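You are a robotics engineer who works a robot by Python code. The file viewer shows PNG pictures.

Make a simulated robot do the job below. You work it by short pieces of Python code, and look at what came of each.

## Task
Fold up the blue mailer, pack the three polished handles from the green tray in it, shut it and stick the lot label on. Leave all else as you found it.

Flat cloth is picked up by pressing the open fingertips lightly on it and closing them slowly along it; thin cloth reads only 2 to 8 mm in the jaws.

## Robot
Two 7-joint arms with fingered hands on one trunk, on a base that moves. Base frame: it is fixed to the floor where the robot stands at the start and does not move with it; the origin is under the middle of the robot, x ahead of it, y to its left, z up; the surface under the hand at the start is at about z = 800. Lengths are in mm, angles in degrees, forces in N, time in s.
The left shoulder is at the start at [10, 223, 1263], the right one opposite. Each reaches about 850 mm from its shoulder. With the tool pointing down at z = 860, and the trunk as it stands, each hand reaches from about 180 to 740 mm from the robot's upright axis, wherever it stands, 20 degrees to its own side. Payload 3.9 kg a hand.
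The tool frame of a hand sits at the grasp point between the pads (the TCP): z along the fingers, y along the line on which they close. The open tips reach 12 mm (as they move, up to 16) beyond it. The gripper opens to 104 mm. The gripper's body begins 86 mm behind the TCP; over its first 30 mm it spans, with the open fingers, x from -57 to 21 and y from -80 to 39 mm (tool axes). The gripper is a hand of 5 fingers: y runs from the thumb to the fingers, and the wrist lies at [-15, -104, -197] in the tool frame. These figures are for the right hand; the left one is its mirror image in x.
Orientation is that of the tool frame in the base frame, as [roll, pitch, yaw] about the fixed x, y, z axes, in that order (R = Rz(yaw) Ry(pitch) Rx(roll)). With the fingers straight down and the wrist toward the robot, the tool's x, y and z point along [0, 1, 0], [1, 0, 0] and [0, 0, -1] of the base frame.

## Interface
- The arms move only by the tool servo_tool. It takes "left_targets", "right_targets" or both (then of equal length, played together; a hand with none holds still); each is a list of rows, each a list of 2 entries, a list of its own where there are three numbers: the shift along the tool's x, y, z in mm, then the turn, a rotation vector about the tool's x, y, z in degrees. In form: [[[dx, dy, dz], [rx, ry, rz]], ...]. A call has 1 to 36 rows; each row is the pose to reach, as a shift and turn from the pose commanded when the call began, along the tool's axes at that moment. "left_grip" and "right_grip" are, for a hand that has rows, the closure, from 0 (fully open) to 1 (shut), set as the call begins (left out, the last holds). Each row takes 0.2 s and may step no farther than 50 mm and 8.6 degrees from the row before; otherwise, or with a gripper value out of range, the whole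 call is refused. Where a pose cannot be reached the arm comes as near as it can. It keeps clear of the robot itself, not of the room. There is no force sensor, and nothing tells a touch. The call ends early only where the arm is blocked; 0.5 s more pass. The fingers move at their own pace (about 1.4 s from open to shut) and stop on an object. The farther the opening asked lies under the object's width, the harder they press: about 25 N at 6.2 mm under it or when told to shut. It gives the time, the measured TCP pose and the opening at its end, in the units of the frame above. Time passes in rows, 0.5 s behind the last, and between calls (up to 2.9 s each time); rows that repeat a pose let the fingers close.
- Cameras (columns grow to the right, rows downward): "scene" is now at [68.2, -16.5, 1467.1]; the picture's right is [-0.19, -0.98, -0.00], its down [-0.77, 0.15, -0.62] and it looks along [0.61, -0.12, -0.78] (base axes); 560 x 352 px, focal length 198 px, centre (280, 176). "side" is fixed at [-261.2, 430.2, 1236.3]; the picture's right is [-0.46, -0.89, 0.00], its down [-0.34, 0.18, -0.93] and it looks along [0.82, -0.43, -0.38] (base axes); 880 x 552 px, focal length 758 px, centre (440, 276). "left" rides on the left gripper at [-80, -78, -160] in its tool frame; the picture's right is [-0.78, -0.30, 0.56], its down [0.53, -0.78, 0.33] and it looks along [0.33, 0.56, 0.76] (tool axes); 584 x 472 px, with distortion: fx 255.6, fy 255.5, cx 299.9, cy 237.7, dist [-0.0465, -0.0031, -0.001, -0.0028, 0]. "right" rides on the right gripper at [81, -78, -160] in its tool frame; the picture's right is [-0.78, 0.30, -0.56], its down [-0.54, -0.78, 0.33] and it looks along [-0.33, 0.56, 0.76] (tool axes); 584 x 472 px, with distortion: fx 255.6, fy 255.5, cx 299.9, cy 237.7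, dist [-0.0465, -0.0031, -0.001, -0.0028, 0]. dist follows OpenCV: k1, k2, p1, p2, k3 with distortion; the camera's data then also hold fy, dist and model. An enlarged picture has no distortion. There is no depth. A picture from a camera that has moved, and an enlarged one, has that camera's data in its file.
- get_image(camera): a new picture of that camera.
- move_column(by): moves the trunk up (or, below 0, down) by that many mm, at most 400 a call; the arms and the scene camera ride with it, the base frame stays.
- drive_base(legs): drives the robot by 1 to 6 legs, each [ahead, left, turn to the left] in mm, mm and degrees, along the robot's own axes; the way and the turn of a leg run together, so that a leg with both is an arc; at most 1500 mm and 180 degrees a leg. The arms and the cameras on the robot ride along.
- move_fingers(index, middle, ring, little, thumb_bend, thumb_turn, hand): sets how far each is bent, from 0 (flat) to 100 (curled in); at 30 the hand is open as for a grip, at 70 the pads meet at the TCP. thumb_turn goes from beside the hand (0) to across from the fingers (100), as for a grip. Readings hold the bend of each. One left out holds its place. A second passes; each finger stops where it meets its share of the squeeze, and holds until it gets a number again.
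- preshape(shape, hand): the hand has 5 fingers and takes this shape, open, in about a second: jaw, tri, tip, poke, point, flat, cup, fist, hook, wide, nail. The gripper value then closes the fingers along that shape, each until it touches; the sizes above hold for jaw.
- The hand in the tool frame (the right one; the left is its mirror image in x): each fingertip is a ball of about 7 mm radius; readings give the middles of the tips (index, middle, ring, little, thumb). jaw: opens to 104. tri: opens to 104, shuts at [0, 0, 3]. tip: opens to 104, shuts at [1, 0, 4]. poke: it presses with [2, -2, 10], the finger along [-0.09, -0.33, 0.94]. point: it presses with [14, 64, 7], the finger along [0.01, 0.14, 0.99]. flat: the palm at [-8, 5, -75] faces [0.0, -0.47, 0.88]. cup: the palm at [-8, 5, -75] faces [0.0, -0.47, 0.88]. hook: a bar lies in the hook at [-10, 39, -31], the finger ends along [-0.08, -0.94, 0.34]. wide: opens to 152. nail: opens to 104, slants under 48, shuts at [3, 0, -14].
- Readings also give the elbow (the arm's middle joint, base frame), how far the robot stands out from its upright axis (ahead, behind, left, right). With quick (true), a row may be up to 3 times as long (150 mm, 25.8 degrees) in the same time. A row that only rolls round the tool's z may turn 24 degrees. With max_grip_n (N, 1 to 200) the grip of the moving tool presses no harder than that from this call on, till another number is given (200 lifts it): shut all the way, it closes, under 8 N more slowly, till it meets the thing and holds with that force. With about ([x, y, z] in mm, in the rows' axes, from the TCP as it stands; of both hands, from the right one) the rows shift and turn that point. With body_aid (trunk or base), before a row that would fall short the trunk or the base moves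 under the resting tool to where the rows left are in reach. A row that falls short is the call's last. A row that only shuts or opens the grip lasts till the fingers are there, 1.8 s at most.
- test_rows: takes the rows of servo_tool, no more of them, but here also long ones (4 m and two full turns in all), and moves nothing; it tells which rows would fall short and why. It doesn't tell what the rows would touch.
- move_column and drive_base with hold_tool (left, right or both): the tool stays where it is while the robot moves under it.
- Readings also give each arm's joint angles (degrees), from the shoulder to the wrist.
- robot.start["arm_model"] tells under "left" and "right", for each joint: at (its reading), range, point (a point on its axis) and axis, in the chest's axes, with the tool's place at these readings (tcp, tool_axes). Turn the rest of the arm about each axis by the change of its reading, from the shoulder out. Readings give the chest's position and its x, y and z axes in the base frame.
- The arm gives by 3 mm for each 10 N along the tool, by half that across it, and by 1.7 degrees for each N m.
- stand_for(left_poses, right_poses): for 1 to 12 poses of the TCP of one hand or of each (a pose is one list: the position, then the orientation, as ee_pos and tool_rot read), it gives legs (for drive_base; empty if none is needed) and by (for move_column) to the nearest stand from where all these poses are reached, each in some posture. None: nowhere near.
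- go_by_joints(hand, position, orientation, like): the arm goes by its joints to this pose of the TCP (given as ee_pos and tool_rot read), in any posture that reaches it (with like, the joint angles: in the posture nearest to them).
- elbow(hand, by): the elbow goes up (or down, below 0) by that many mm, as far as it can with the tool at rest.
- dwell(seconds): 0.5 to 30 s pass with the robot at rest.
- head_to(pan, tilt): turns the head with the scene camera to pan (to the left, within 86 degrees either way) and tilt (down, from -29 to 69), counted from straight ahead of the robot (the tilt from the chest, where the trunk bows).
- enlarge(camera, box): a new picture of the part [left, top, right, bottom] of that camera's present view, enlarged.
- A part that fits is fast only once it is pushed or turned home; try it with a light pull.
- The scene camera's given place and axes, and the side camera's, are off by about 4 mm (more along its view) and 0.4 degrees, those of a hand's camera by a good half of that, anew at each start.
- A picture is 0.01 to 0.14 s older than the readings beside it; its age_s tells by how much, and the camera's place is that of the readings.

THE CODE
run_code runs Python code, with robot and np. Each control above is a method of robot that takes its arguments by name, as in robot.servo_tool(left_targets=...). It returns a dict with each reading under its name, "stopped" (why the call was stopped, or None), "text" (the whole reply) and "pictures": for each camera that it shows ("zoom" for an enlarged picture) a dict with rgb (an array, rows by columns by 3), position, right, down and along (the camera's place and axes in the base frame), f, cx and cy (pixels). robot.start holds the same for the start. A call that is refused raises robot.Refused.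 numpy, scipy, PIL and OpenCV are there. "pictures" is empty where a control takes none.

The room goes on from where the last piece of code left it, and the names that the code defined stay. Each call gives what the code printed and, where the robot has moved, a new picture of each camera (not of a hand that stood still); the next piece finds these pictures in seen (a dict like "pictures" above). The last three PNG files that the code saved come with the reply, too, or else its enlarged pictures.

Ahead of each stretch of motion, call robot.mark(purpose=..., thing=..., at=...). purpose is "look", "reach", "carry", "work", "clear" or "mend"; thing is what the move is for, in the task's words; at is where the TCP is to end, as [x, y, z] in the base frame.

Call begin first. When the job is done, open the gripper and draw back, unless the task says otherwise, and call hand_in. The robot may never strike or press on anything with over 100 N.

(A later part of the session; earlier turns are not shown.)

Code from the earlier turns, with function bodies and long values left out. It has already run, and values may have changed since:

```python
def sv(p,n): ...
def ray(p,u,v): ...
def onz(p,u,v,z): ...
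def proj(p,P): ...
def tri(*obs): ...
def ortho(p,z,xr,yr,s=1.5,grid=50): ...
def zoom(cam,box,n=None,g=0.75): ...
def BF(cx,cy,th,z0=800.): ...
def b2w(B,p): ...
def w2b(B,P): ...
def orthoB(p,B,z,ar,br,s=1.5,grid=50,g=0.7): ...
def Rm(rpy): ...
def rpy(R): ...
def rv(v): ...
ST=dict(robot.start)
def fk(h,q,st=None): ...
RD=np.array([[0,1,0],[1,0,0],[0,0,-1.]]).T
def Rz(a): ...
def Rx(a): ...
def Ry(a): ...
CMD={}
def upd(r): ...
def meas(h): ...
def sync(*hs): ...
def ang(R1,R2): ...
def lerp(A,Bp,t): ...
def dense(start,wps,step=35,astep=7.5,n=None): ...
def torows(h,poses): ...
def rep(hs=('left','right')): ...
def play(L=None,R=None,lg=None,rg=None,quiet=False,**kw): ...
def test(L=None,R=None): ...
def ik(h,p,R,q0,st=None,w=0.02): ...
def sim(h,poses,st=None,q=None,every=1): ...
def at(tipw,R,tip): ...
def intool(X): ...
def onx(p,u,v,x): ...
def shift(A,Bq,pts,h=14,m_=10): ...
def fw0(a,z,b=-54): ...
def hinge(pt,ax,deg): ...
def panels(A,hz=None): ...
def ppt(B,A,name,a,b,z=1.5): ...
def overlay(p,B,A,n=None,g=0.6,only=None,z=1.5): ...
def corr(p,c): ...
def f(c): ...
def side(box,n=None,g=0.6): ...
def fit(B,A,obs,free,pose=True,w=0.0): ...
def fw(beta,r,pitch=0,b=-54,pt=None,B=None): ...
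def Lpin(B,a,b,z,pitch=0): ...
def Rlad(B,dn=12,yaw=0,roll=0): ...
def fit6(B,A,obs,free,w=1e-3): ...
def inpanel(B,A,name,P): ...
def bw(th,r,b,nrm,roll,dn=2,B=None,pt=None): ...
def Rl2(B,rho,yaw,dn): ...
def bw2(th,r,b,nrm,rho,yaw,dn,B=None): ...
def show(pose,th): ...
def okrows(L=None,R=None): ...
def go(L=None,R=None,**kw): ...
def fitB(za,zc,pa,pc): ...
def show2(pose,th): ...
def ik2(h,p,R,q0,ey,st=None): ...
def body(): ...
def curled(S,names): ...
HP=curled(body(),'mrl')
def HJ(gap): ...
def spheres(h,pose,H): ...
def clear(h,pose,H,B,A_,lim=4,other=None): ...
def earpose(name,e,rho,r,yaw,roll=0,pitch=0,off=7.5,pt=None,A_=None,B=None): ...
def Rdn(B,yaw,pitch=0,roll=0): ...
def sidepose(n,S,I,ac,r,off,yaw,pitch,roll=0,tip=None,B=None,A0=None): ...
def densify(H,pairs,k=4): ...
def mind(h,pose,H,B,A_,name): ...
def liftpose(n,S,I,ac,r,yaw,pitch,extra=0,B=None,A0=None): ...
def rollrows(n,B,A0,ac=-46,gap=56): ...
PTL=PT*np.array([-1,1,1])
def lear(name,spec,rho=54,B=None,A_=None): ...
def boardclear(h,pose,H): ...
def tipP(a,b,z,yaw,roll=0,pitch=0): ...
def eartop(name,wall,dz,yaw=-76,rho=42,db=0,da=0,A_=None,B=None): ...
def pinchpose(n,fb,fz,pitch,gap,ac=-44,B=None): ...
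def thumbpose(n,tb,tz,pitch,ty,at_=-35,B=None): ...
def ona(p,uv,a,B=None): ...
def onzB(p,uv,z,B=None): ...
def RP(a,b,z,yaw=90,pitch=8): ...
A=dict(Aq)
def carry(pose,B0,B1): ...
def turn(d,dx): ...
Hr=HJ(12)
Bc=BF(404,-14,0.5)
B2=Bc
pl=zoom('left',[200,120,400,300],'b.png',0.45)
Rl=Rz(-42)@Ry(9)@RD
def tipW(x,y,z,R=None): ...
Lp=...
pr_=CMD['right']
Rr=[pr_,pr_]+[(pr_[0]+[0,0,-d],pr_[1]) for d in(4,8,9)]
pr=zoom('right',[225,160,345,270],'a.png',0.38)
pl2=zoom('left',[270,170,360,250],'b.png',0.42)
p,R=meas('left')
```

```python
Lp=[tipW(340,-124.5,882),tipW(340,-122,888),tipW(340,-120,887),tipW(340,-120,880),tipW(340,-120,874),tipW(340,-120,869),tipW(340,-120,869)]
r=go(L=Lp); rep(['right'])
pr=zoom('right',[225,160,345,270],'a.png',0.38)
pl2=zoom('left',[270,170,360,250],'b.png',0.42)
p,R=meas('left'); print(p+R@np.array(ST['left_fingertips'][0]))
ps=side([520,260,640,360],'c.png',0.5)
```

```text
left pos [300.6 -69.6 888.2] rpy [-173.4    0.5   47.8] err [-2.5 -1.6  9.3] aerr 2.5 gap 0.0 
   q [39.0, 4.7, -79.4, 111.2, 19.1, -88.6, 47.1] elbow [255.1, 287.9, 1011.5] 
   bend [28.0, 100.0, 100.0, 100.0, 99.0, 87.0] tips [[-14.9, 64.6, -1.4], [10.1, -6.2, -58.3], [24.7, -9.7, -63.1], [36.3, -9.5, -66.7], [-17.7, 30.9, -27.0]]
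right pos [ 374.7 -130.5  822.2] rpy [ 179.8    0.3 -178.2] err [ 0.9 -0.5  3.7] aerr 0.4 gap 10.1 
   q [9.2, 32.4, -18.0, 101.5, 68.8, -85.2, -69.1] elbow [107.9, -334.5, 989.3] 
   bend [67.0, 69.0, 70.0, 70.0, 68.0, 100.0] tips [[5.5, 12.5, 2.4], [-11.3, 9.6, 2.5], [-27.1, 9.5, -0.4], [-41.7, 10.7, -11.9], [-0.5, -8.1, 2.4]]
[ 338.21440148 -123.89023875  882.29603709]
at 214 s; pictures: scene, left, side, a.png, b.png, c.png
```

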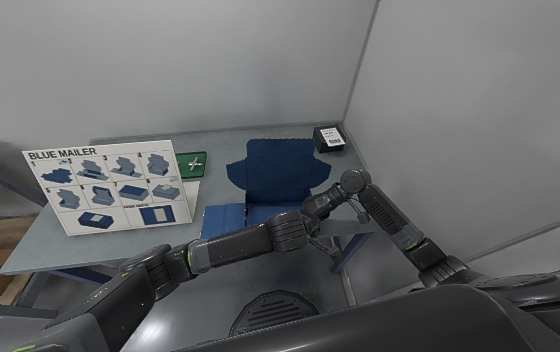

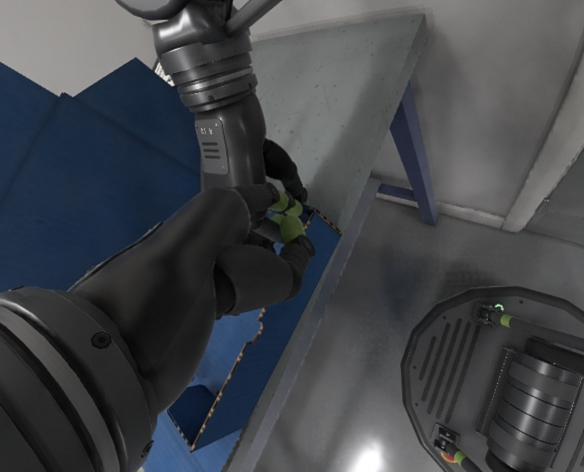

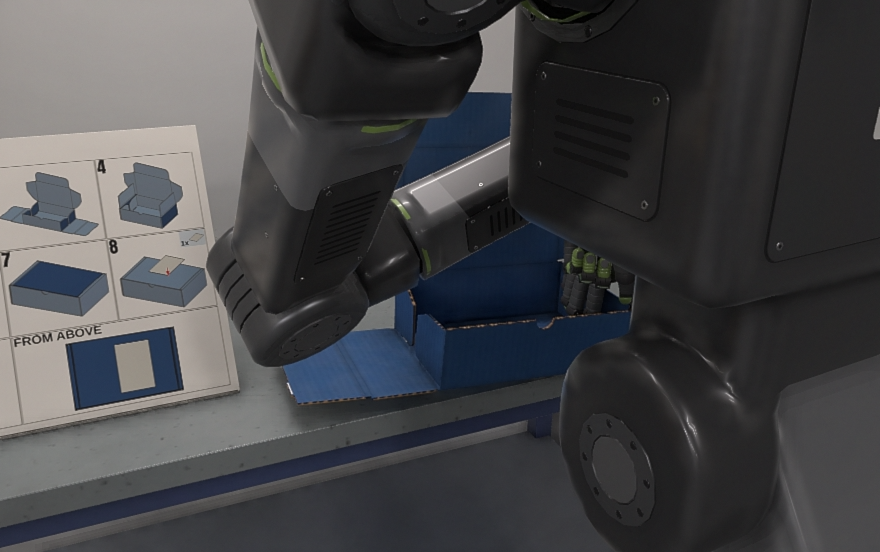

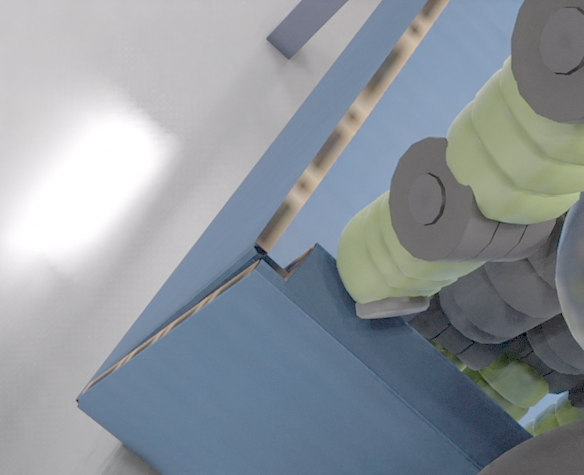

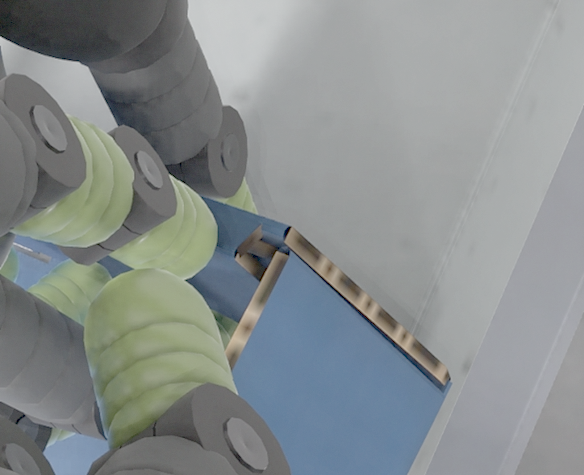

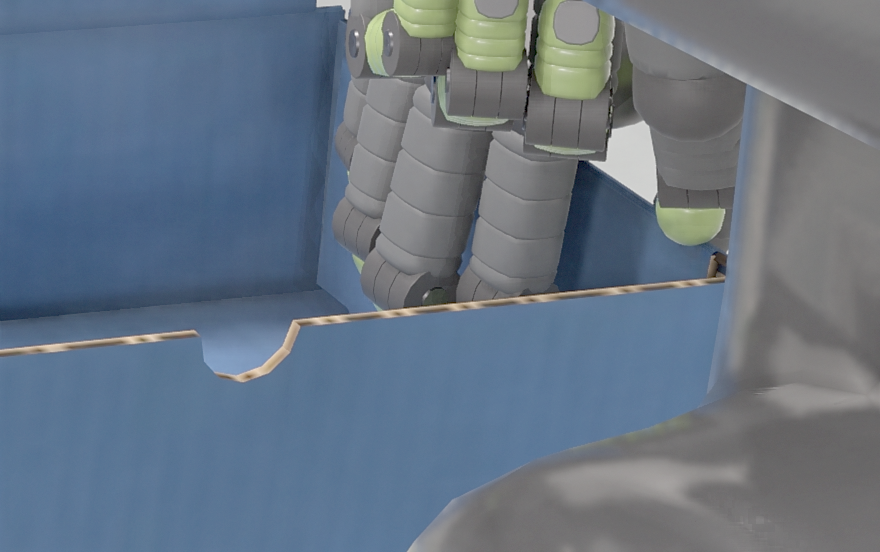

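```python
r=go(L=[tipW(340.5,-117.5,869),tipW(341,-115,869)],quiet=True)
pr_=CMD['right']
r=go(R=[(pr_[0]+[0,0,2],pr_[1])]*5,rg=1.0,max_grip_n=5); rep(['left'])
pr=zoom('right',[225,160,345,270],'a.png',0.38)
pl2=zoom('left',[270,170,360,250],'b.png',0.42)
p,R=meas('left'); print(p+R@np.array(ST['left_fingertips'][0]))
ps=side([520,260,640,360],'c.png',0.5)
```

```text
right pos [ 374.4 -128.8  821.6] rpy [ 1.798e+02  1.000e-01 -1.782e+02] err [0.6 1.2 1.1] aerr 0.2 gap 9.7 
   q [9.2, 32.3, -18.2, 101.4, 68.7, -85.2, -69.0] elbow [107.8, -332.5, 991.9] 
   bend [66.0, 67.0, 67.0, 70.0, 68.0, 100.0] tips [[6.2, 12.5, 3.3], [-11.3, 11.5, 3.8], [-26.9, 10.7, -0.3], [-41.7, 10.7, -11.9], [0.7, -8.8, 2.4]]
left pos [302.8 -65.  888.4] rpy [-173.5    0.6   47.6] err [-1.3 -2.   9.5] aerr 2.6 gap 0.0 
   q [38.9, 5.6, -79.2, 111.9, 19.3, -88.2, 46.7] elbow [254.9, 294.5, 1010.4] 
   bend [29.0, 100.0, 100.0, 100.0, 99.0, 87.0] tips [[-13.8, 62.8, -0.3], [10.1, -6.2, -58.3], [24.7, -9.7, -63.1], [36.3, -9.5, -66.7], [-17.7, 30.9, -27.0]]
[ 339.54901203 -117.3396772   881.73379381]
at 216 s; pictures: scene, left, side, a.png, b.png, c.png
```

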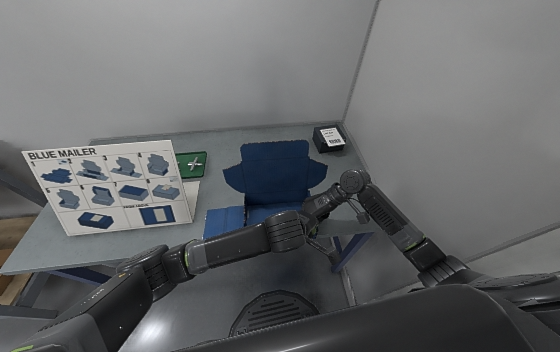

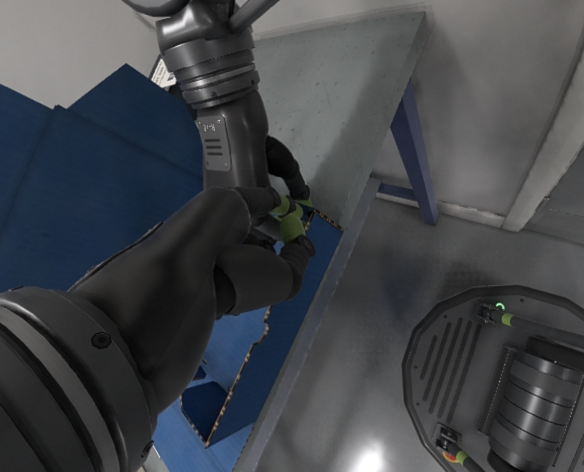

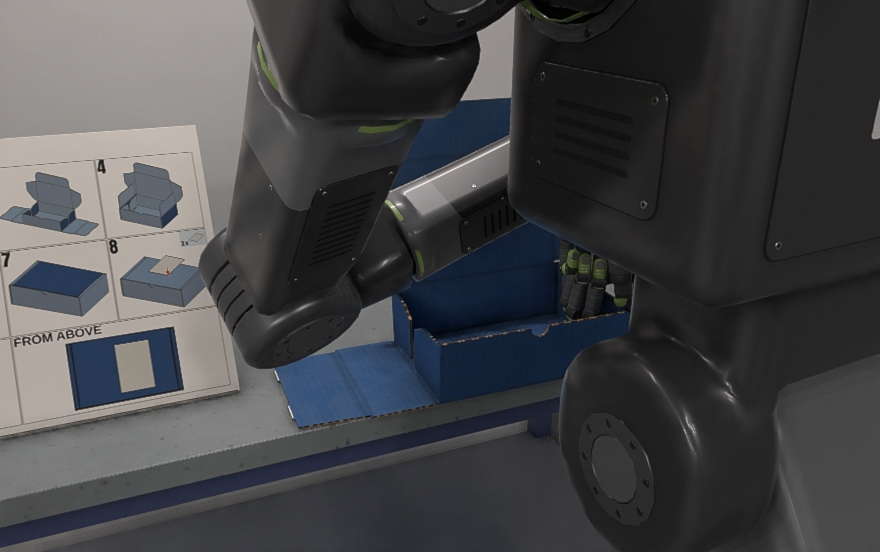

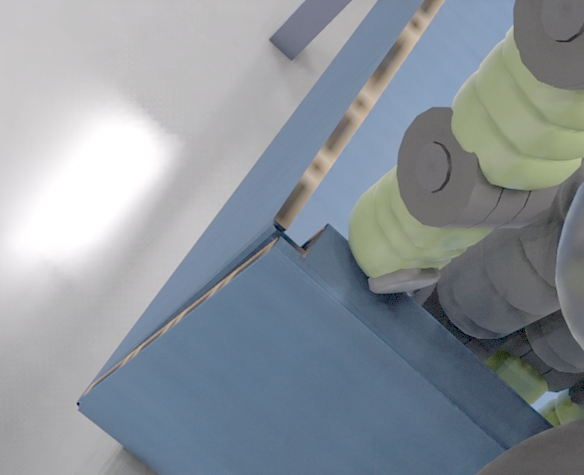

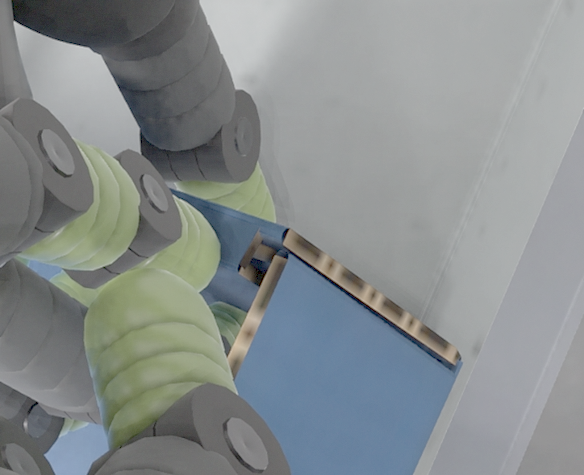

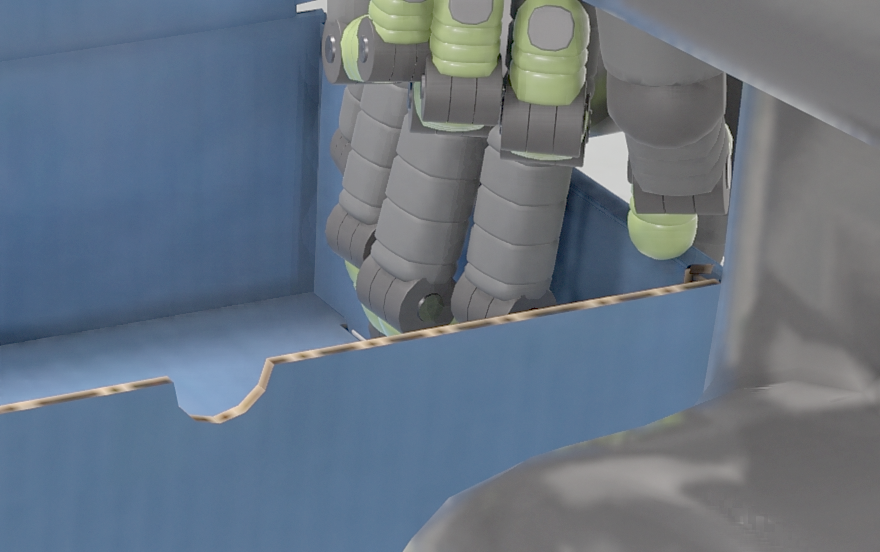

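```python
robot.mark(purpose='clear',thing='right side wall of the blue mailer',at=tipW(334,-108,900)[0].tolist())
Lp=[CMD['left']]*3+[tipW(340.5,-116,876),tipW(340,-116.5,884),tipW(337,-113,894),tipW(333,-106,903)]
r=go(L=Lp,R=[CMD['right']]*7,rg=0.68,max_grip_n=200)
pr=zoom('right',[225,160,345,270],'a.png',0.38)
pl2=zoom('left',[270,170,360,250],'b.png',0.42)
ps=side([520,260,640,360],'c.png',0.5)
```

```text
left pos [296.1 -52.3 914.4] rpy [-1.712e+02 -1.000e-01  4.790e+01] err [-0.   1.7  1.5] aerr 0.2 gap 0.0 
   q [41.2, 5.0, -77.8, 116.0, 23.0, -95.4, 48.1] elbow [264.5, 291.2, 1019.5] 
   bend [29.0, 100.0, 100.0, 100.0, 99.0, 87.0] tips [[-13.8, 62.8, -0.3], [10.1, -6.2, -58.3], [24.7, -9.7, -63.1], [36.3, -9.5, -66.7], [-17.7, 30.9, -27.0]]
right pos [ 374.1 -129.6  820.5] rpy [ 1.799e+02 -1.000e-01 -1.782e+02] err [0.3 0.4 0. ] aerr 0.1 gap 33.6 
   q [9.1, 32.4, -18.3, 101.5, 68.6, -85.2, -68.9] elbow [106.6, -337.1, 989.8] 
   bend [57.0, 58.0, 58.0, 57.0, 58.0, 100.0] tips [[6.0, 24.5, 3.9], [-12.1, 23.5, 3.6], [-27.2, 24.6, 0.2], [-42.3, 26.7, -11.5], [0.3, -24.6, 3.7]]
at 219 s; pictures: scene, right, left, side, a.png, b.png, c.png
```

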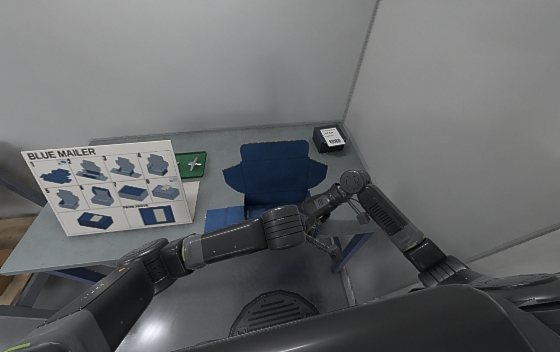

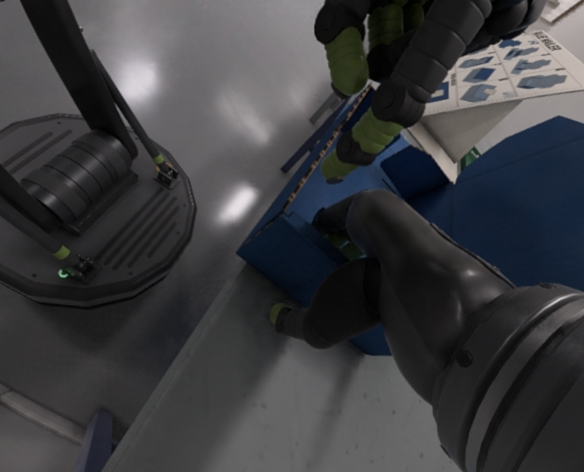

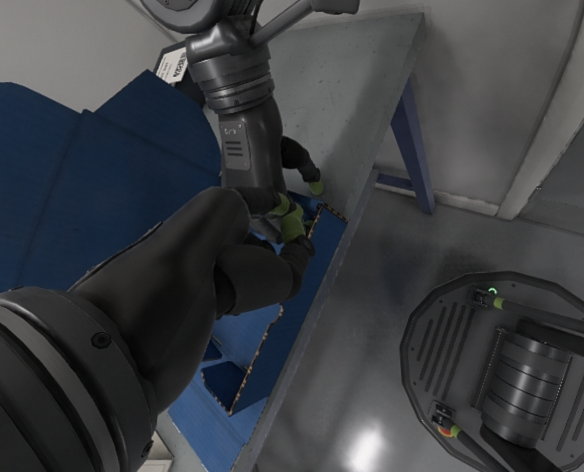

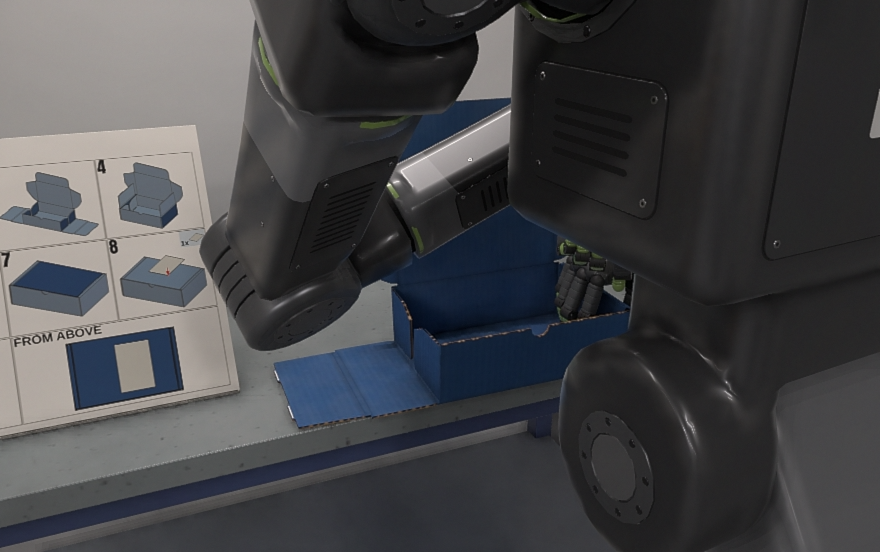

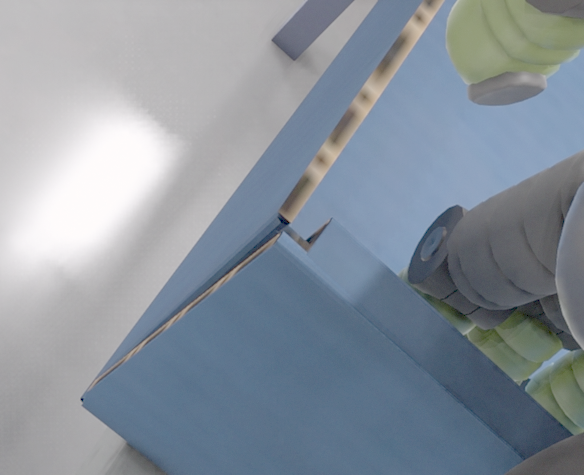

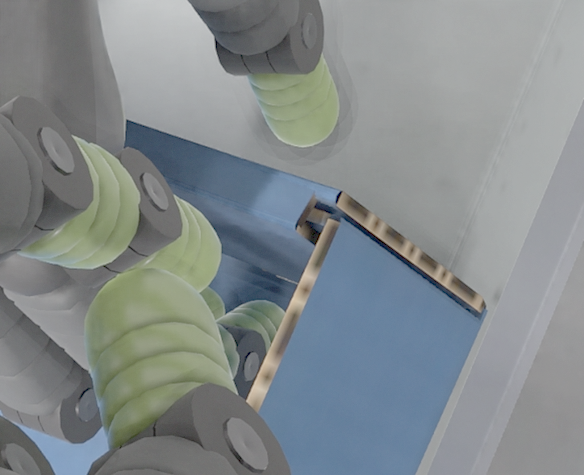

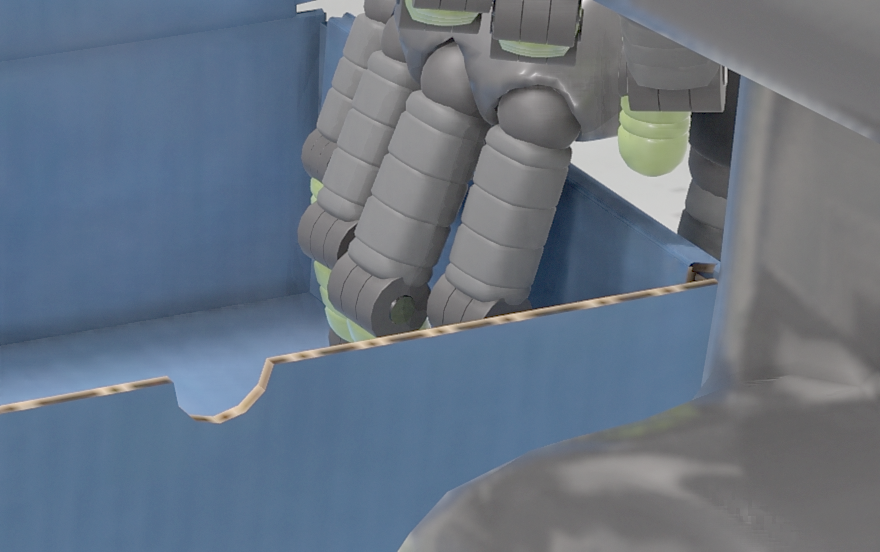

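```python
ps2=side([260,270,640,440],'c.png')
def fitside(pts,B,A_,free=('F','B'),six=False):
    return (fit6 if six else fit)(B,A_,[(ps2,n,pt,np.array(uv,float)) for n,pt,uv in pts],list(free))
pz=zoom('scene',[180,165,350,262],'b.png',0.55)
```

```text
at 219 s; pictures: c.png, b.png
```

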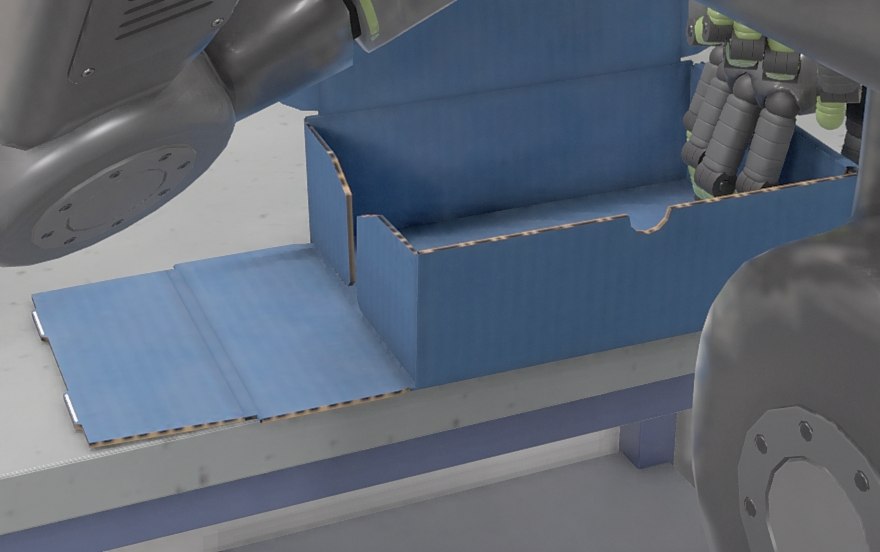

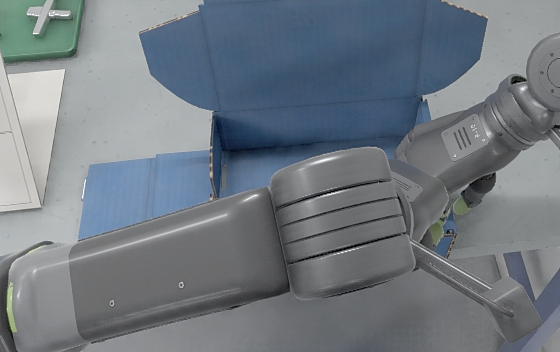

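```python
Bq,Aq=fitside([('F',(-148,114.5,1.5),(419,252)),('Sl',(-77.5,118,1.5),(411,389)),('Sl',(77.5,118,1.5),(309,244)),('F',(-148,10,1.5),(628,216)),('F',(-148,-10,1.5),(671,208)),('Il',(-71,264.5,1.5),(90,444)),('Il',(71,264.5,1.5),(32,296)),('Sl',(-77.5,189,1.5),(260,420)),('Sl',(77.5,189,1.5),(174,267)),('B',(148,114.5,1.5),(306,119)),('B',(148,-114.5,1.5),(692,60)),('eBl',(79.5,187,1.5),(352,284)),('eFl',(-129,187,1.5),(359,217)),('F',(-148,-114.5,1.5),(857,174))],B2,A,free=('F','B','Sl','eBl','eFl'))
def overhang(B):
    for b in(-118,118,232): 
        P=b2w(B,[-72,b,0]); print(b,P.round(1),'overhang',round(353+0.077*P[1]-P[0],1))
overhang(Bq)
p,R=meas('right'); print([w2b(Bq,p+R@t).round(1).tolist() for t in ST['right_fingertips']])
print(w2b(Bq,ppt(Bq,Aq,'Il',-71,264.5,0)))
```

```text
B [416.2 -17.1] -6.49 {'F': 88.0, 'B': 83.0, 'eBr': 90.0, 'lid': -0.5, 'flr': 12.5, 'eFr': 90.0, 'Sr': 90.0, 'Ir': 180.0, 'Dr': 0.0, 'eBl': 88.4, 'eFl': 88.5, 'tuck': 0.4, 'fll': 1.0, 'Sl': 0.7} res mm [-0.1, -0.0, -0.6, 1.0, -1.0, 0.9, 0.9, -0.6, -1.3, -0.1, -0.6, 0.3, 0.7, -0.2, 0.3, -0.0, 1.6, -0.3, -0.3, -1.6, -0.7, -0.2, 0.2, 0.9, -0.0, -0.1, 0.9, 0.0]
-118 [ 331.3 -126.2  800. ] overhang 12.0
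118 [358.  108.3 800. ] overhang 3.4
232 [370.9 221.6 800. ] overhang -0.8
[[-38.6, -93.2, 16.7], [-20.5, -91.6, 16.9], [-5.7, -88.3, 20.3], [8.9, -84.1, 32.0], [-25.8, -141.0, 16.8]]
[-71.         264.51604398   1.82736672]
at 219 s; pictures: none, as the robot has not moved
```

```python
B2=Bq; A=dict(Aq)
pr_=CMD['right']
Rr=[pr_]+dense(pr_,[(pr_[0]+[0,-9,1],Rz(1)@pr_[1]),(pr_[0]+[-1,-33,1],Rz(2)@pr_[1])],7,3)
Bn=BF(410,-36,-1); Bs=B2; B2=Bn
pre0=tipP(-112,205,62,-28,0,22)
Ll=dense(CMD['left'],[tipP(-84,-20,112,-42,0,-2),tipP(-96,90,110,-36,0,10),tipP(-108,170,88,-31,0,18),pre0],42,8)
B2=Bs
for p in Ll: print(w2b(B2,p[0]+p[1]@PTL).round(0),clear('left',p,HP,Bn,A,10,('right',pr_,HJ(34))))
sim('left',Ll,every=3); sim('right',Rr,every=5)
robot.mark(purpose='carry',thing='blue mailer: turn it so the left panel overhangs',at=Rr[-1][0].tolist())
r=go(L=Ll,R=Rr)
pz=zoom('scene',[180,165,350,262],'b.png',0.55); overlay(pz,Bn,A,'b.png')
ps2=side([260,270,640,440],'c.png')
```

```text
[-83. -59. 110.] []
[-91. -19. 111.] []
[-100.   23.  111.] []
[-109.   64.  109.] []
[-119.  103.   98.] []
[-128.  142.   86.] []
[-135.  174.   62.] []
0 tcp [291. -13. 914.] q [ 39.  15. -79. 125.  19. -90.  48.] e 0.0 0.0 elb [ 249.  346. 1017.] wr [ 234.   60. 1117.]
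3 tcp [274. 107. 898.] q [ 26.  46. -81. 142.  -6. -69.  56.] e 0.0 0.0 elb [ 151.  503. 1048.] wr [ 172.  202. 1073.]
6 tcp [257. 211. 838.] q [  6.  66. -80. 132. -52. -46.  92.] e 0.0 0.0 elb [  62.  574. 1117.] wr [115. 307. 982.]
0 tcp [ 374. -130.  820.] q [  9.  32. -18. 101.  68. -85. -69.] e 0.0 0.0 elb [ 107. -334.  991.] wr [ 392. -234. 1018.]
5 tcp [ 373. -163.  822.] q [  9.  35. -16.  99.  72. -87. -75.] e 0.0 0.0 elb [ 104. -350. 1001.] wr [ 395. -266. 1019.]
STOPPED stopped in row 7 (right hand): the arm was blocked; the commanded pose is now the measured one
clock: 221.9
left_ee_pos: [263.0, 163.6, 876.3]
left_tool_rot: [163.8, 0.1, 57.2]
left_finger_gap: 0.0
left_shape: point
left_bend: [29.0, 100.0, 100.0, 100.0, 99.0, 87.0]
left_fingertips: [[-13.8, 62.8, -0.3], [10.1, -6.2, -58.3], [24.7, -9.7, -63.1], [36.3, -9.5, -66.7], [-17.7, 30.9, -27.0]]
left_joint angles: [15.3, 59.9, -81.6, 141.3, -26.2, -54.5, 69.1]
left_elbow: [96.1, 553.5, 1090.1]
right_ee_pos: [374.0, -150.9, 824.2]
right_tool_rot: [179.0, 0.0, -176.1]
right_finger_gap: 33.8
right_shape: jaw
right_bend: [57.0, 58.0, 58.0, 57.0, 58.0, 100.0]
right_fingertips: [[6.0, 24.5, 3.9], [-12.1, 23.5, 3.6], [-27.2, 24.6, 0.2], [-42.3, 26.7, -11.5], [0.3, -24.6, 3.7]]
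right_joint angles: [8.1, 32.6, -14.1, 99.6, 70.8, -88.6, -74.4]
right_elbow: [102.2, -333.6, 992.8]
left joints allow a turn about the tool's z of: [80.0, -90.0]
right joints allow a turn about the tool's z of: [110.0, -150.0]
trunk travel left (down, up): [-378.0, 13.0]
robot x, y, heading: [35.2, 57.9, 0.2]
stands out: [408.0, 313.0, 562.0, 469.0]
chest position: [4.5, 60.1, 1264.2]
chest axes: [[1.0, 0.0003, -0.0007], [-0.0003, 1.0, -0.0005], [0.0007, 0.0005, 1.0]]
head pan, tilt: [-11.2, 51.2]
stopped in row 7 (right hand): the arm was blocked; the commanded pose is now the measured one
left pos [263.  163.6 876.3] rpy [1.638e+02 1.000e-01 5.720e+01] err [  5.7 -47.9  37.9] aerr 6.9 gap 0.0 
   q [15.3, 59.9, -81.6, 141.3, -26.2, -54.5, 69.1] elbow [96.1, 553.5, 1090.1] 
   bend [29.0, 100.0, 100.0, 100.0, 99.0, 87.0] tips [[-13.8, 62.8, -0.3], [10.1, -6.2, -58.3], [24.7, -9.7, -63.1], [36.3, -9.5, -66.7], [-17.7, 30.9, -27.0]]
right pos [ 374.  -150.9  824.2] rpy [ 179.     0.  -176.1] err [ 1.2 12.1  2.7] aerr 1.0 gap 33.8 
   q [8.1, 32.6, -14.1, 99.6, 70.8, -88.6, -74.4] elbow [102.2, -333.6, 992.8] 
   bend [57.0, 58.0, 58.0, 57.0, 58.0, 100.0] tips [[6.0, 24.5, 3.9], [-12.1, 23.5, 3.6], [-27.2, 24.6, 0.2], [-42.3, 26.7, -11.5], [0.3, -24.6, 3.7]]
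Traceback (most recent call last):
  File "code153", line 11, in <module>
    r=go(L=Ll,R=Rr)
  File "code57", line 13, in go
    okrows(L,R); return play(L,R,**kw)
                        ~~~~^^^^^^^^^^
  File "code8", line 53, in play
    print('STOPPED',r['stopped']); print(r['text']); rep(); raise RuntimeError('stopped')
                                                            ^^^^^^^^^^^^^^^^^^^^^^^^^^^^^
RuntimeError: stopped
at 222 s; pictures: scene, right, left, side
```

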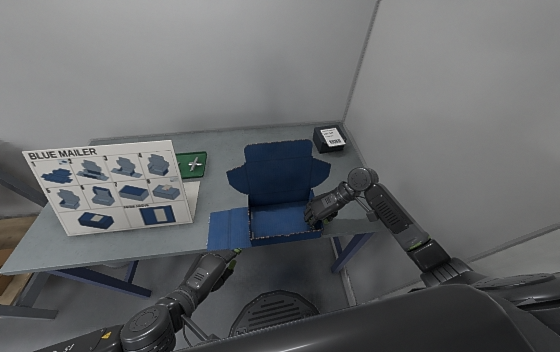

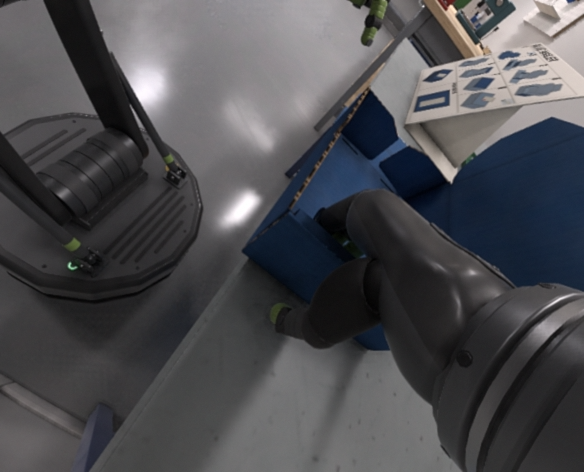

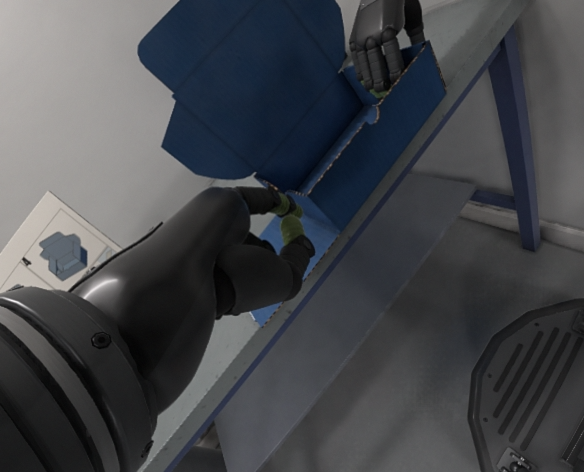

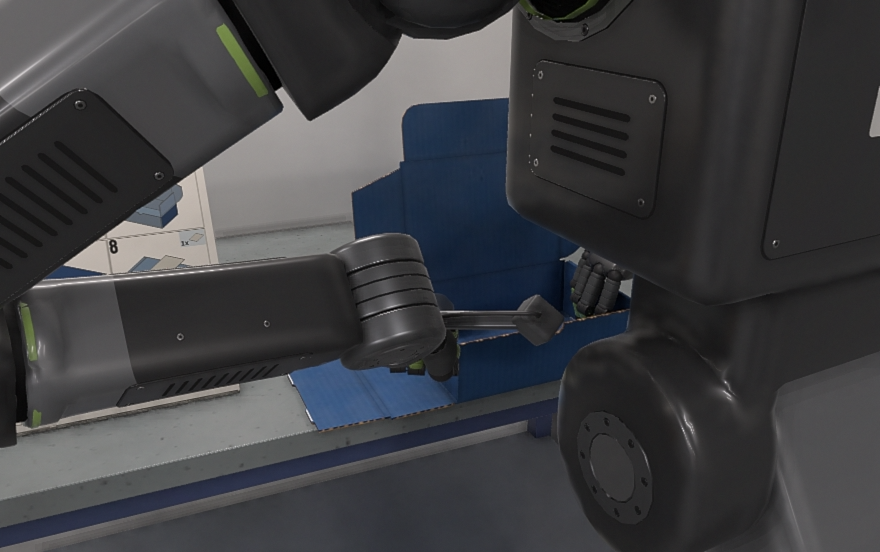

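```python
sync()
print(ST['stands out'],ST.keys())
pz=zoom('scene',[180,165,350,262],'b.png',0.55); overlay(pz,Bn,A,'b.png')
pz2=zoom('scene',[360,170,560,330],'a.png',0.55)
ps2=side([260,270,640,440],'c.png')
```

```text
[408.0, 313.0, 562.0, 469.0] dict_keys(['stopped', 'text', 'clock', 'left_ee_pos', 'left_tool_rot', 'left_finger_gap', 'left_shape', 'left_bend', 'left_fingertips', 'left_joint angles', 'left_elbow', 'right_ee_pos', 'right_tool_rot', 'right_finger_gap', 'right_shape', 'right_bend', 'right_fingertips', 'right_joint angles', 'right_elbow', 'trunk travel left (down, up)', 'robot x, y, heading', 'stands out', 'chest position', 'chest axes', 'head pan, tilt', 'pictures', 'arm_model', "left joints allow a turn about the tool's z of", "right joints allow a turn about the tool's z of", 'right hand out of reach, approached as far as the arm can', 'stopped in row 7 (right hand)'])
at 222 s; pictures: b.png, a.png, c.png
```

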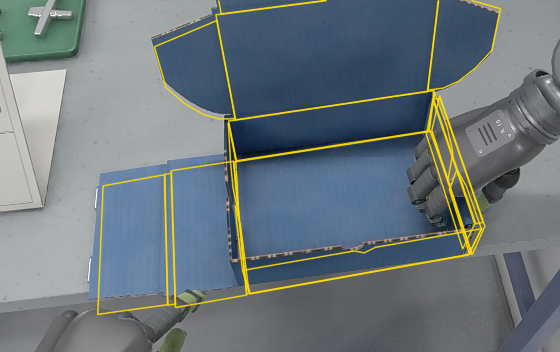

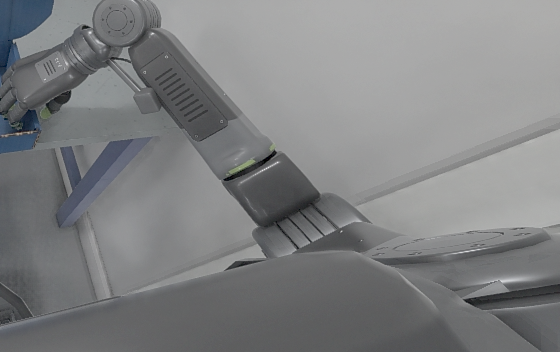

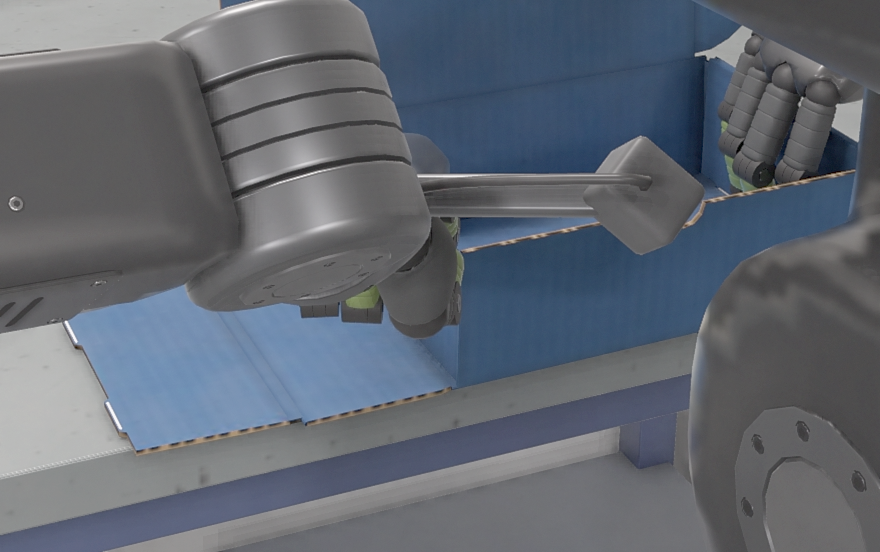

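```python
robot.mark(purpose='mend',thing='right elbow away from the room wall',at=meas('right')[0].tolist())
r=upd(robot.elbow(hand='right',by=-30)); rep(['right']); print(ST['stands out'])
ps2=side([260,270,640,440],'c.png'); pz=zoom('scene',[180,165,350,262],'b.png',0.55)
obs=[(ps2,n,pt,np.array(uv,float)) for n,pt,uv in[('Sl',(-77.5,118,1.5),(451,388)),('Il',(-71,264.5,1.5),(137,451)),('Sl',(-77.5,189,1.5),(305,423)),('B',(148,-114.5,1.5),(705,57))]]+[(pz,n,pt,np.array(uv,float)) for n,pt,uv in[('F',(-148,114.5,1.5),(232,261)),('F',(-148,-114.5,1.5),(477,233)),('Il',(71,264.5,1.5),(101,173)),('Il',(-71,264.5,1.5),(90,298)),('Sl',(77.5,189,1.5),(167,159)),('B',(148,114.5,1.5),(225,115))]]
Bq,Aq=fit(B2,A,obs,['F','B']); overhang(Bq)
sync()
p,R=meas('right'); print([w2b(Bq,p+R@t).round(1).tolist() for t in ST['right_fingertips']])
```

```text
right pos [ 373.2 -149.7  820.3] rpy [ 1.788e+02  1.000e-01 -1.762e+02] err [-0.8  1.2 -3.9] aerr 0.2 gap 33.8 
   q [6.3, 22.9, -4.0, 99.5, 62.4, -98.2, -78.8] elbow [99.5, -291.5, 964.0] 
   bend [57.0, 58.0, 58.0, 57.0, 58.0, 100.0] tips [[6.0, 24.5, 3.9], [-12.1, 23.5, 3.6], [-27.2, 24.6, 0.2], [-42.3, 26.7, -11.5], [0.3, -24.6, 3.7]]
[405.0, 313.0, 562.0, 413.0]
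B [415.9 -30.2] -3.47 {'F': 86.0, 'B': 86.7, 'eBr': 90.0, 'lid': -0.5, 'flr': 12.5, 'eFr': 90.0, 'Sr': 90.0, 'Ir': 180.0, 'Dr': 0.0, 'eBl': 88.4, 'eFl': 88.5, 'tuck': 0.4, 'fll': 1.0, 'Sl': 0.7} res mm [-1.0, 0.5, -1.2, 0.4, -0.5, -0.4, -1.7, -0.9, 1.1, 2.1, -3.9, -1.2, 1.4, -0.5, 0.5, 0.1, 3.1, 1.4, 1.9, 1.4]
-118 [ 336.9 -143.6  800. ] overhang 5.0
118 [351.2  91.9 800. ] overhang 8.9
232 [358.1 205.7 800. ] overhang 10.7
[[-44.5, -98.2, 16.9], [-26.4, -96.9, 17.2], [-11.6, -94.0, 20.7], [3.1, -90.3, 32.4], [-32.6, -146.2, 16.1]]
at 223 s; pictures: scene, side, c.png, b.png
```

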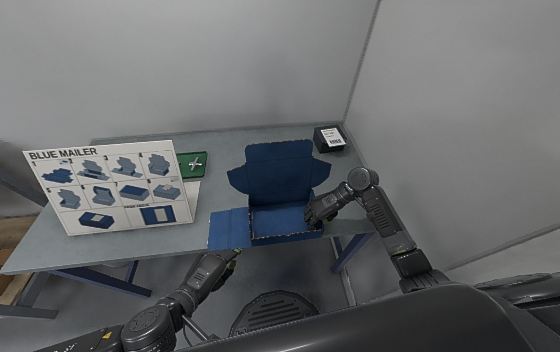

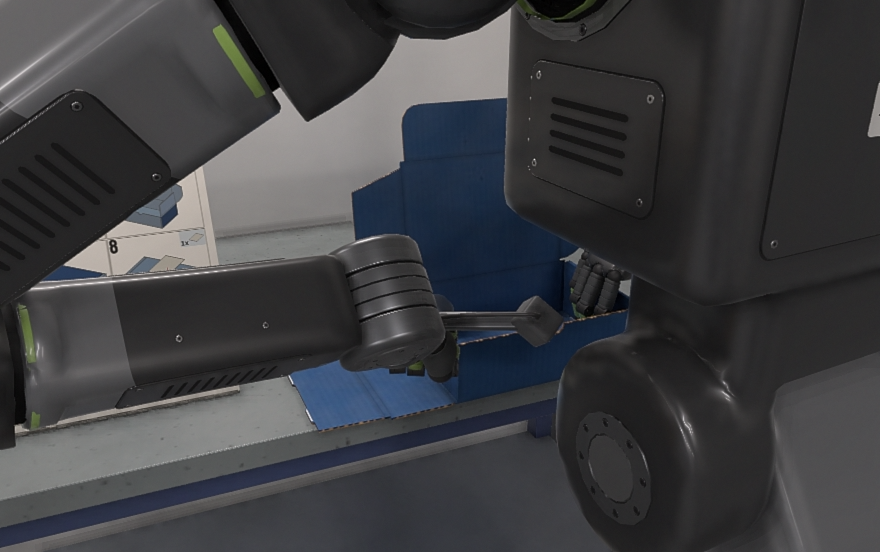

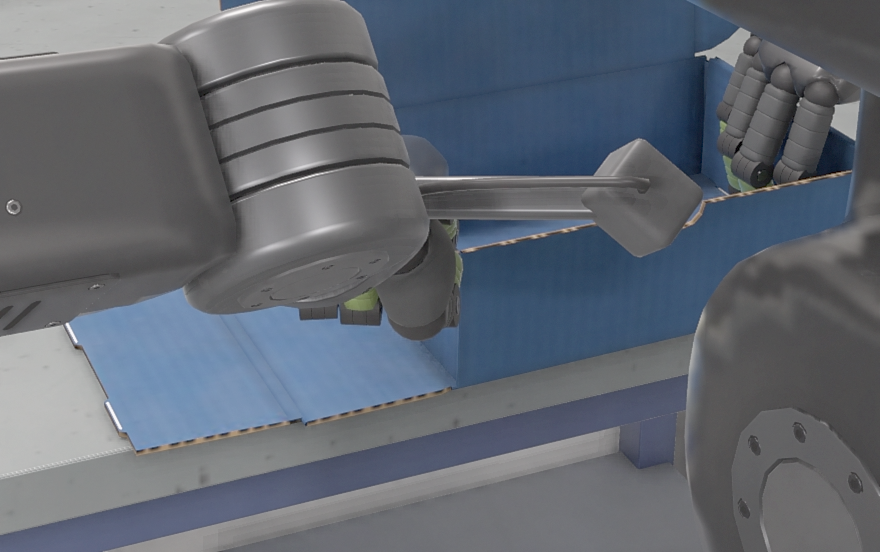

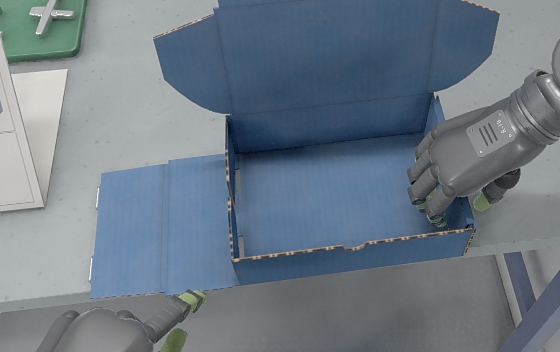

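```python
ps3=side([260,385,480,450],'c.png',0.6)
pz3=zoom('scene',[180,235,260,262],'b.png',0.55)
```

```text
at 223 s; pictures: c.png, b.png
```

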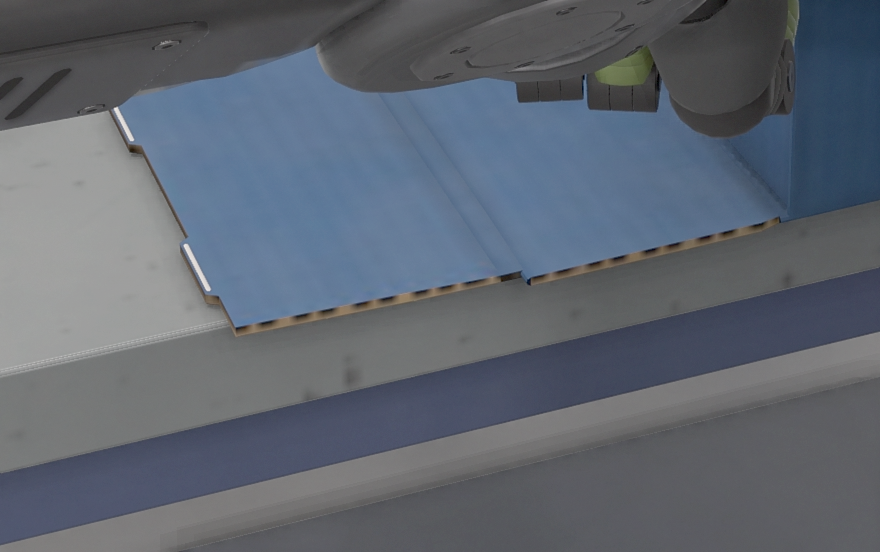

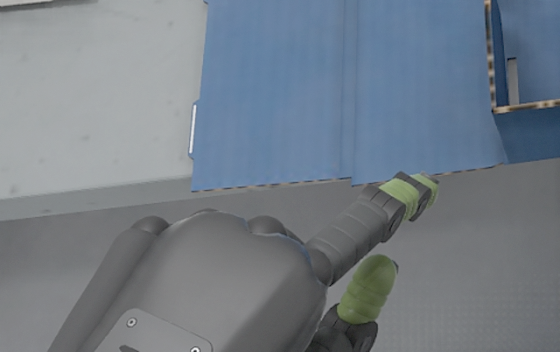

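```python
B2=BF(417,-30.5,-3.5); A.update(F=87,B=84)
def RP(a,b,z,yaw=90,pitch=0,roll=0,B=None): return (b2w(B or B2,[a,b,z]),Rdn(B or B2,yaw,pitch,roll))
print(w2b(B2,CMD['right'][0]))
for ro in(5,-5): print(ro,(B2['R'].T@RP(0,0,0,90,0,ro)[1]@[0,0,1]).round(2))
wp=[RP(-38,-116,40,96),RP(-37,-114,86,94),RP(-37,-70,90,92,0,2),RP(-40,0,62,90,0,4),RP(-48,22,24,90,0,5)]
Rr=dense(CMD['right'],wp,36,8)
for p in Rr: print(w2b(B2,p[0]).round(0),clear('right',p,HJ(34),B2,A,4))
```

```text
[ -36.44131826 -121.651594     20.3       ]
5 [-0.09  0.   -1.  ]
-5 [ 0.09 -0.   -1.  ]
[ -38. -115.   52.] []
[ -37. -114.   85.] []
[-37. -82.  89.] [(4, 'tT', 'Tr')]
[-38. -50.  82.] []
[-39. -20.  70.] []
[-42.   6.  52.] []
[-48.  22.  24.] []
at 223 s; pictures: none, as the robot has not moved
```

```python
wp=[RP(-38,-116,50,96),RP(-37,-113,92,94),RP(-37,-68,94,92,0,2),RP(-40,0,62,90,0,4),RP(-50,22,22,90,0,5)]
Rr=dense(CMD['right'],wp,36,8)+[RP(a,22,20,90,0,5) for a in(-60,-66,-72,-77.5)]+[RP(-66,12,28,87,-1,3),RP(-52,-18,38,80,-4,1),RP(-38,-48,42,73,-7),RP(-34,-58,42,70,-8)]
for p in Rr: print(w2b(B2,p[0]).round(0),clear('right',p,HJ(34),B2,A,4))
Bn=BF(402,-29.5,-3.0); Bs=B2; B2=Bn
pre0=tipP(-106,216,30,-25,0,26); B2=Bs
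Ll=dense(CMD['left'],[pre0],30,6)
print([ (w2b(Bn,p[0]+p[1]@PTL).round(0),clear('left',p,HP,Bn,A,10)) for p in Ll])
sim('right',Rr,every=3); sim('left',Ll,every=3)
robot.mark(purpose='carry',thing='blue mailer: draw it so the left panel overhangs',at=Rr[-5][0].tolist())
r=go(L=Ll,R=Rr); print(ST['stands out'])
r=upd(robot.preshape(shape='point',hand='right'))
pz=zoom('scene',[180,165,350,262],'b.png',0.55); overlay(pz,Bn,A,'b.png')
ps2=side([260,270,640,440],'c.png')
```

```text
[ -38. -116.   54.] []
[ -37. -113.   88.] []
[-37. -83.  93.] []
[-38. -51.  86.] []
[-39. -20.  71.] []
[-43.   6.  51.] []
[-50.  22.  22.] []
[-60.  22.  20.] [(3, 'iT', 'F')]
[-66.  22.  20.] [(-3, 'iT', 'F'), (-2, 'iD', 'F'), (1, 'iP', 'F'), (2, 'tT', 'F'), (3, 'tI', 'F')]
[-72.  22.  20.] [(-8, 'iD', 'F'), (-8, 'iT', 'F'), (-5, 'iP', 'F'), (-4, 'tT', 'F'), (-3, 'tI', 'F'), (0, 'tM', 'F')]
[-78.  22.  20.] [(-10, 'iP', 'F'), (-8, 'tI', 'F'), (-8, 'tT', 'F'), (-7, 'iD', 'F'), (-6, 'tM', 'F'), (-3, 'iT', 'F')]
[-66.  12.  28.] [(-2, 'iT', 'F'), (0, 'iD', 'F'), (1, 'iP', 'F'), (1, 'tT', 'F'), (2, 'tI', 'F')]
[-52. -18.  38.] []
[-38. -48.  42.] []
[-34. -58.  42.] []
[(array([-104.,  162.,   78.]), []), (array([-105.,  180.,   62.]), []), (array([-105.,  198.,   46.]), []), (array([-106.,  216.,   30.]), [])]
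0 tcp [ 372. -144.  854.] q [   8.   23.   -4.  104.   62. -101.  -73.] e 0.0 0.0 elb [ 103. -288.  968.] wr [ 391. -247. 1051.]
3 tcp [376. -79. 886.] q [  12.   16.   -9.  109.   57. -103.  -58.] e 0.0 0.0 elb [ 127. -252.  961.] wr [ 396. -184. 1082.]
6 tcp [368.  -5. 822.] q [  9.   9. -18. 101.  48. -93. -58.] e 0.0 0.0 elb [ 115. -209.  949.] wr [ 394. -112. 1017.]
9 tcp [346.  -4. 820.] q [  6.  10. -18. 105.  47. -93. -57.] e 0.0 0.0 elb [  95. -212.  946.] wr [ 372. -110. 1015.]
12 tcp [364. -45. 838.] q [  4.  12. -14. 111.  42. -93. -51.] e 0.0 0.0 elb [  87. -226.  947.] wr [ 361. -138. 1042.]
14 tcp [380. -86. 842.] q [  4.  13. -10. 112.  37. -94. -45.] e 0.0 0.0 elb [  88. -236.  949.] wr [ 363. -162. 1052.]
0 tcp [263. 181. 857.] q [ 11.  62. -81. 137. -36. -49.  77.] e 0.0 0.0 elb [  80.  564. 1097.] wr [ 133.  278. 1011.]
3 tcp [264. 231. 802.] q [  2.  65. -79. 122. -68. -43. 108.] e 0.0 0.0 elb [  53.  571. 1106.] wr [112. 329. 934.]
left pos [266.3 228.2 802. ] rpy [153.9   0.   62.2] err [ 2.3 -2.5 -0.4] aerr 0.2 gap 0.0 
   q [-0.1, 63.9, -76.0, 122.0, -67.7, -42.3, 106.6] elbow [49.4, 565.8, 1105.8] 
   bend [29.0, 100.0, 100.0, 100.0, 99.0, 87.0] tips [[-13.8, 62.8, -0.3], [10.1, -6.2, -58.3], [24.7, -9.7, -63.1], [36.3, -9.5, -66.7], [-17.7, 30.9, -27.0]]
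right pos [378.  -88.3 842.4] rpy [-1.717e+02  1.000e-01  1.566e+02] err [-1.5 -2.   0.4] aerr 0.3 gap 33.8 
   q [6.8, 22.9, -18.2, 113.1, 43.6, -87.9, -37.2] elbow [101.1, -288.9, 963.5] 
   bend [57.0, 58.0, 58.0, 57.0, 58.0, 100.0] tips [[6.0, 24.5, 3.9], [-12.1, 23.5, 3.6], [-27.2, 24.6, 0.2], [-42.3, 26.7, -11.5], [0.3, -24.6, 3.7]]
[414.0, 312.0, 580.0, 415.0]
at 228 s; pictures: scene, right, left, side, b.png, c.png
```

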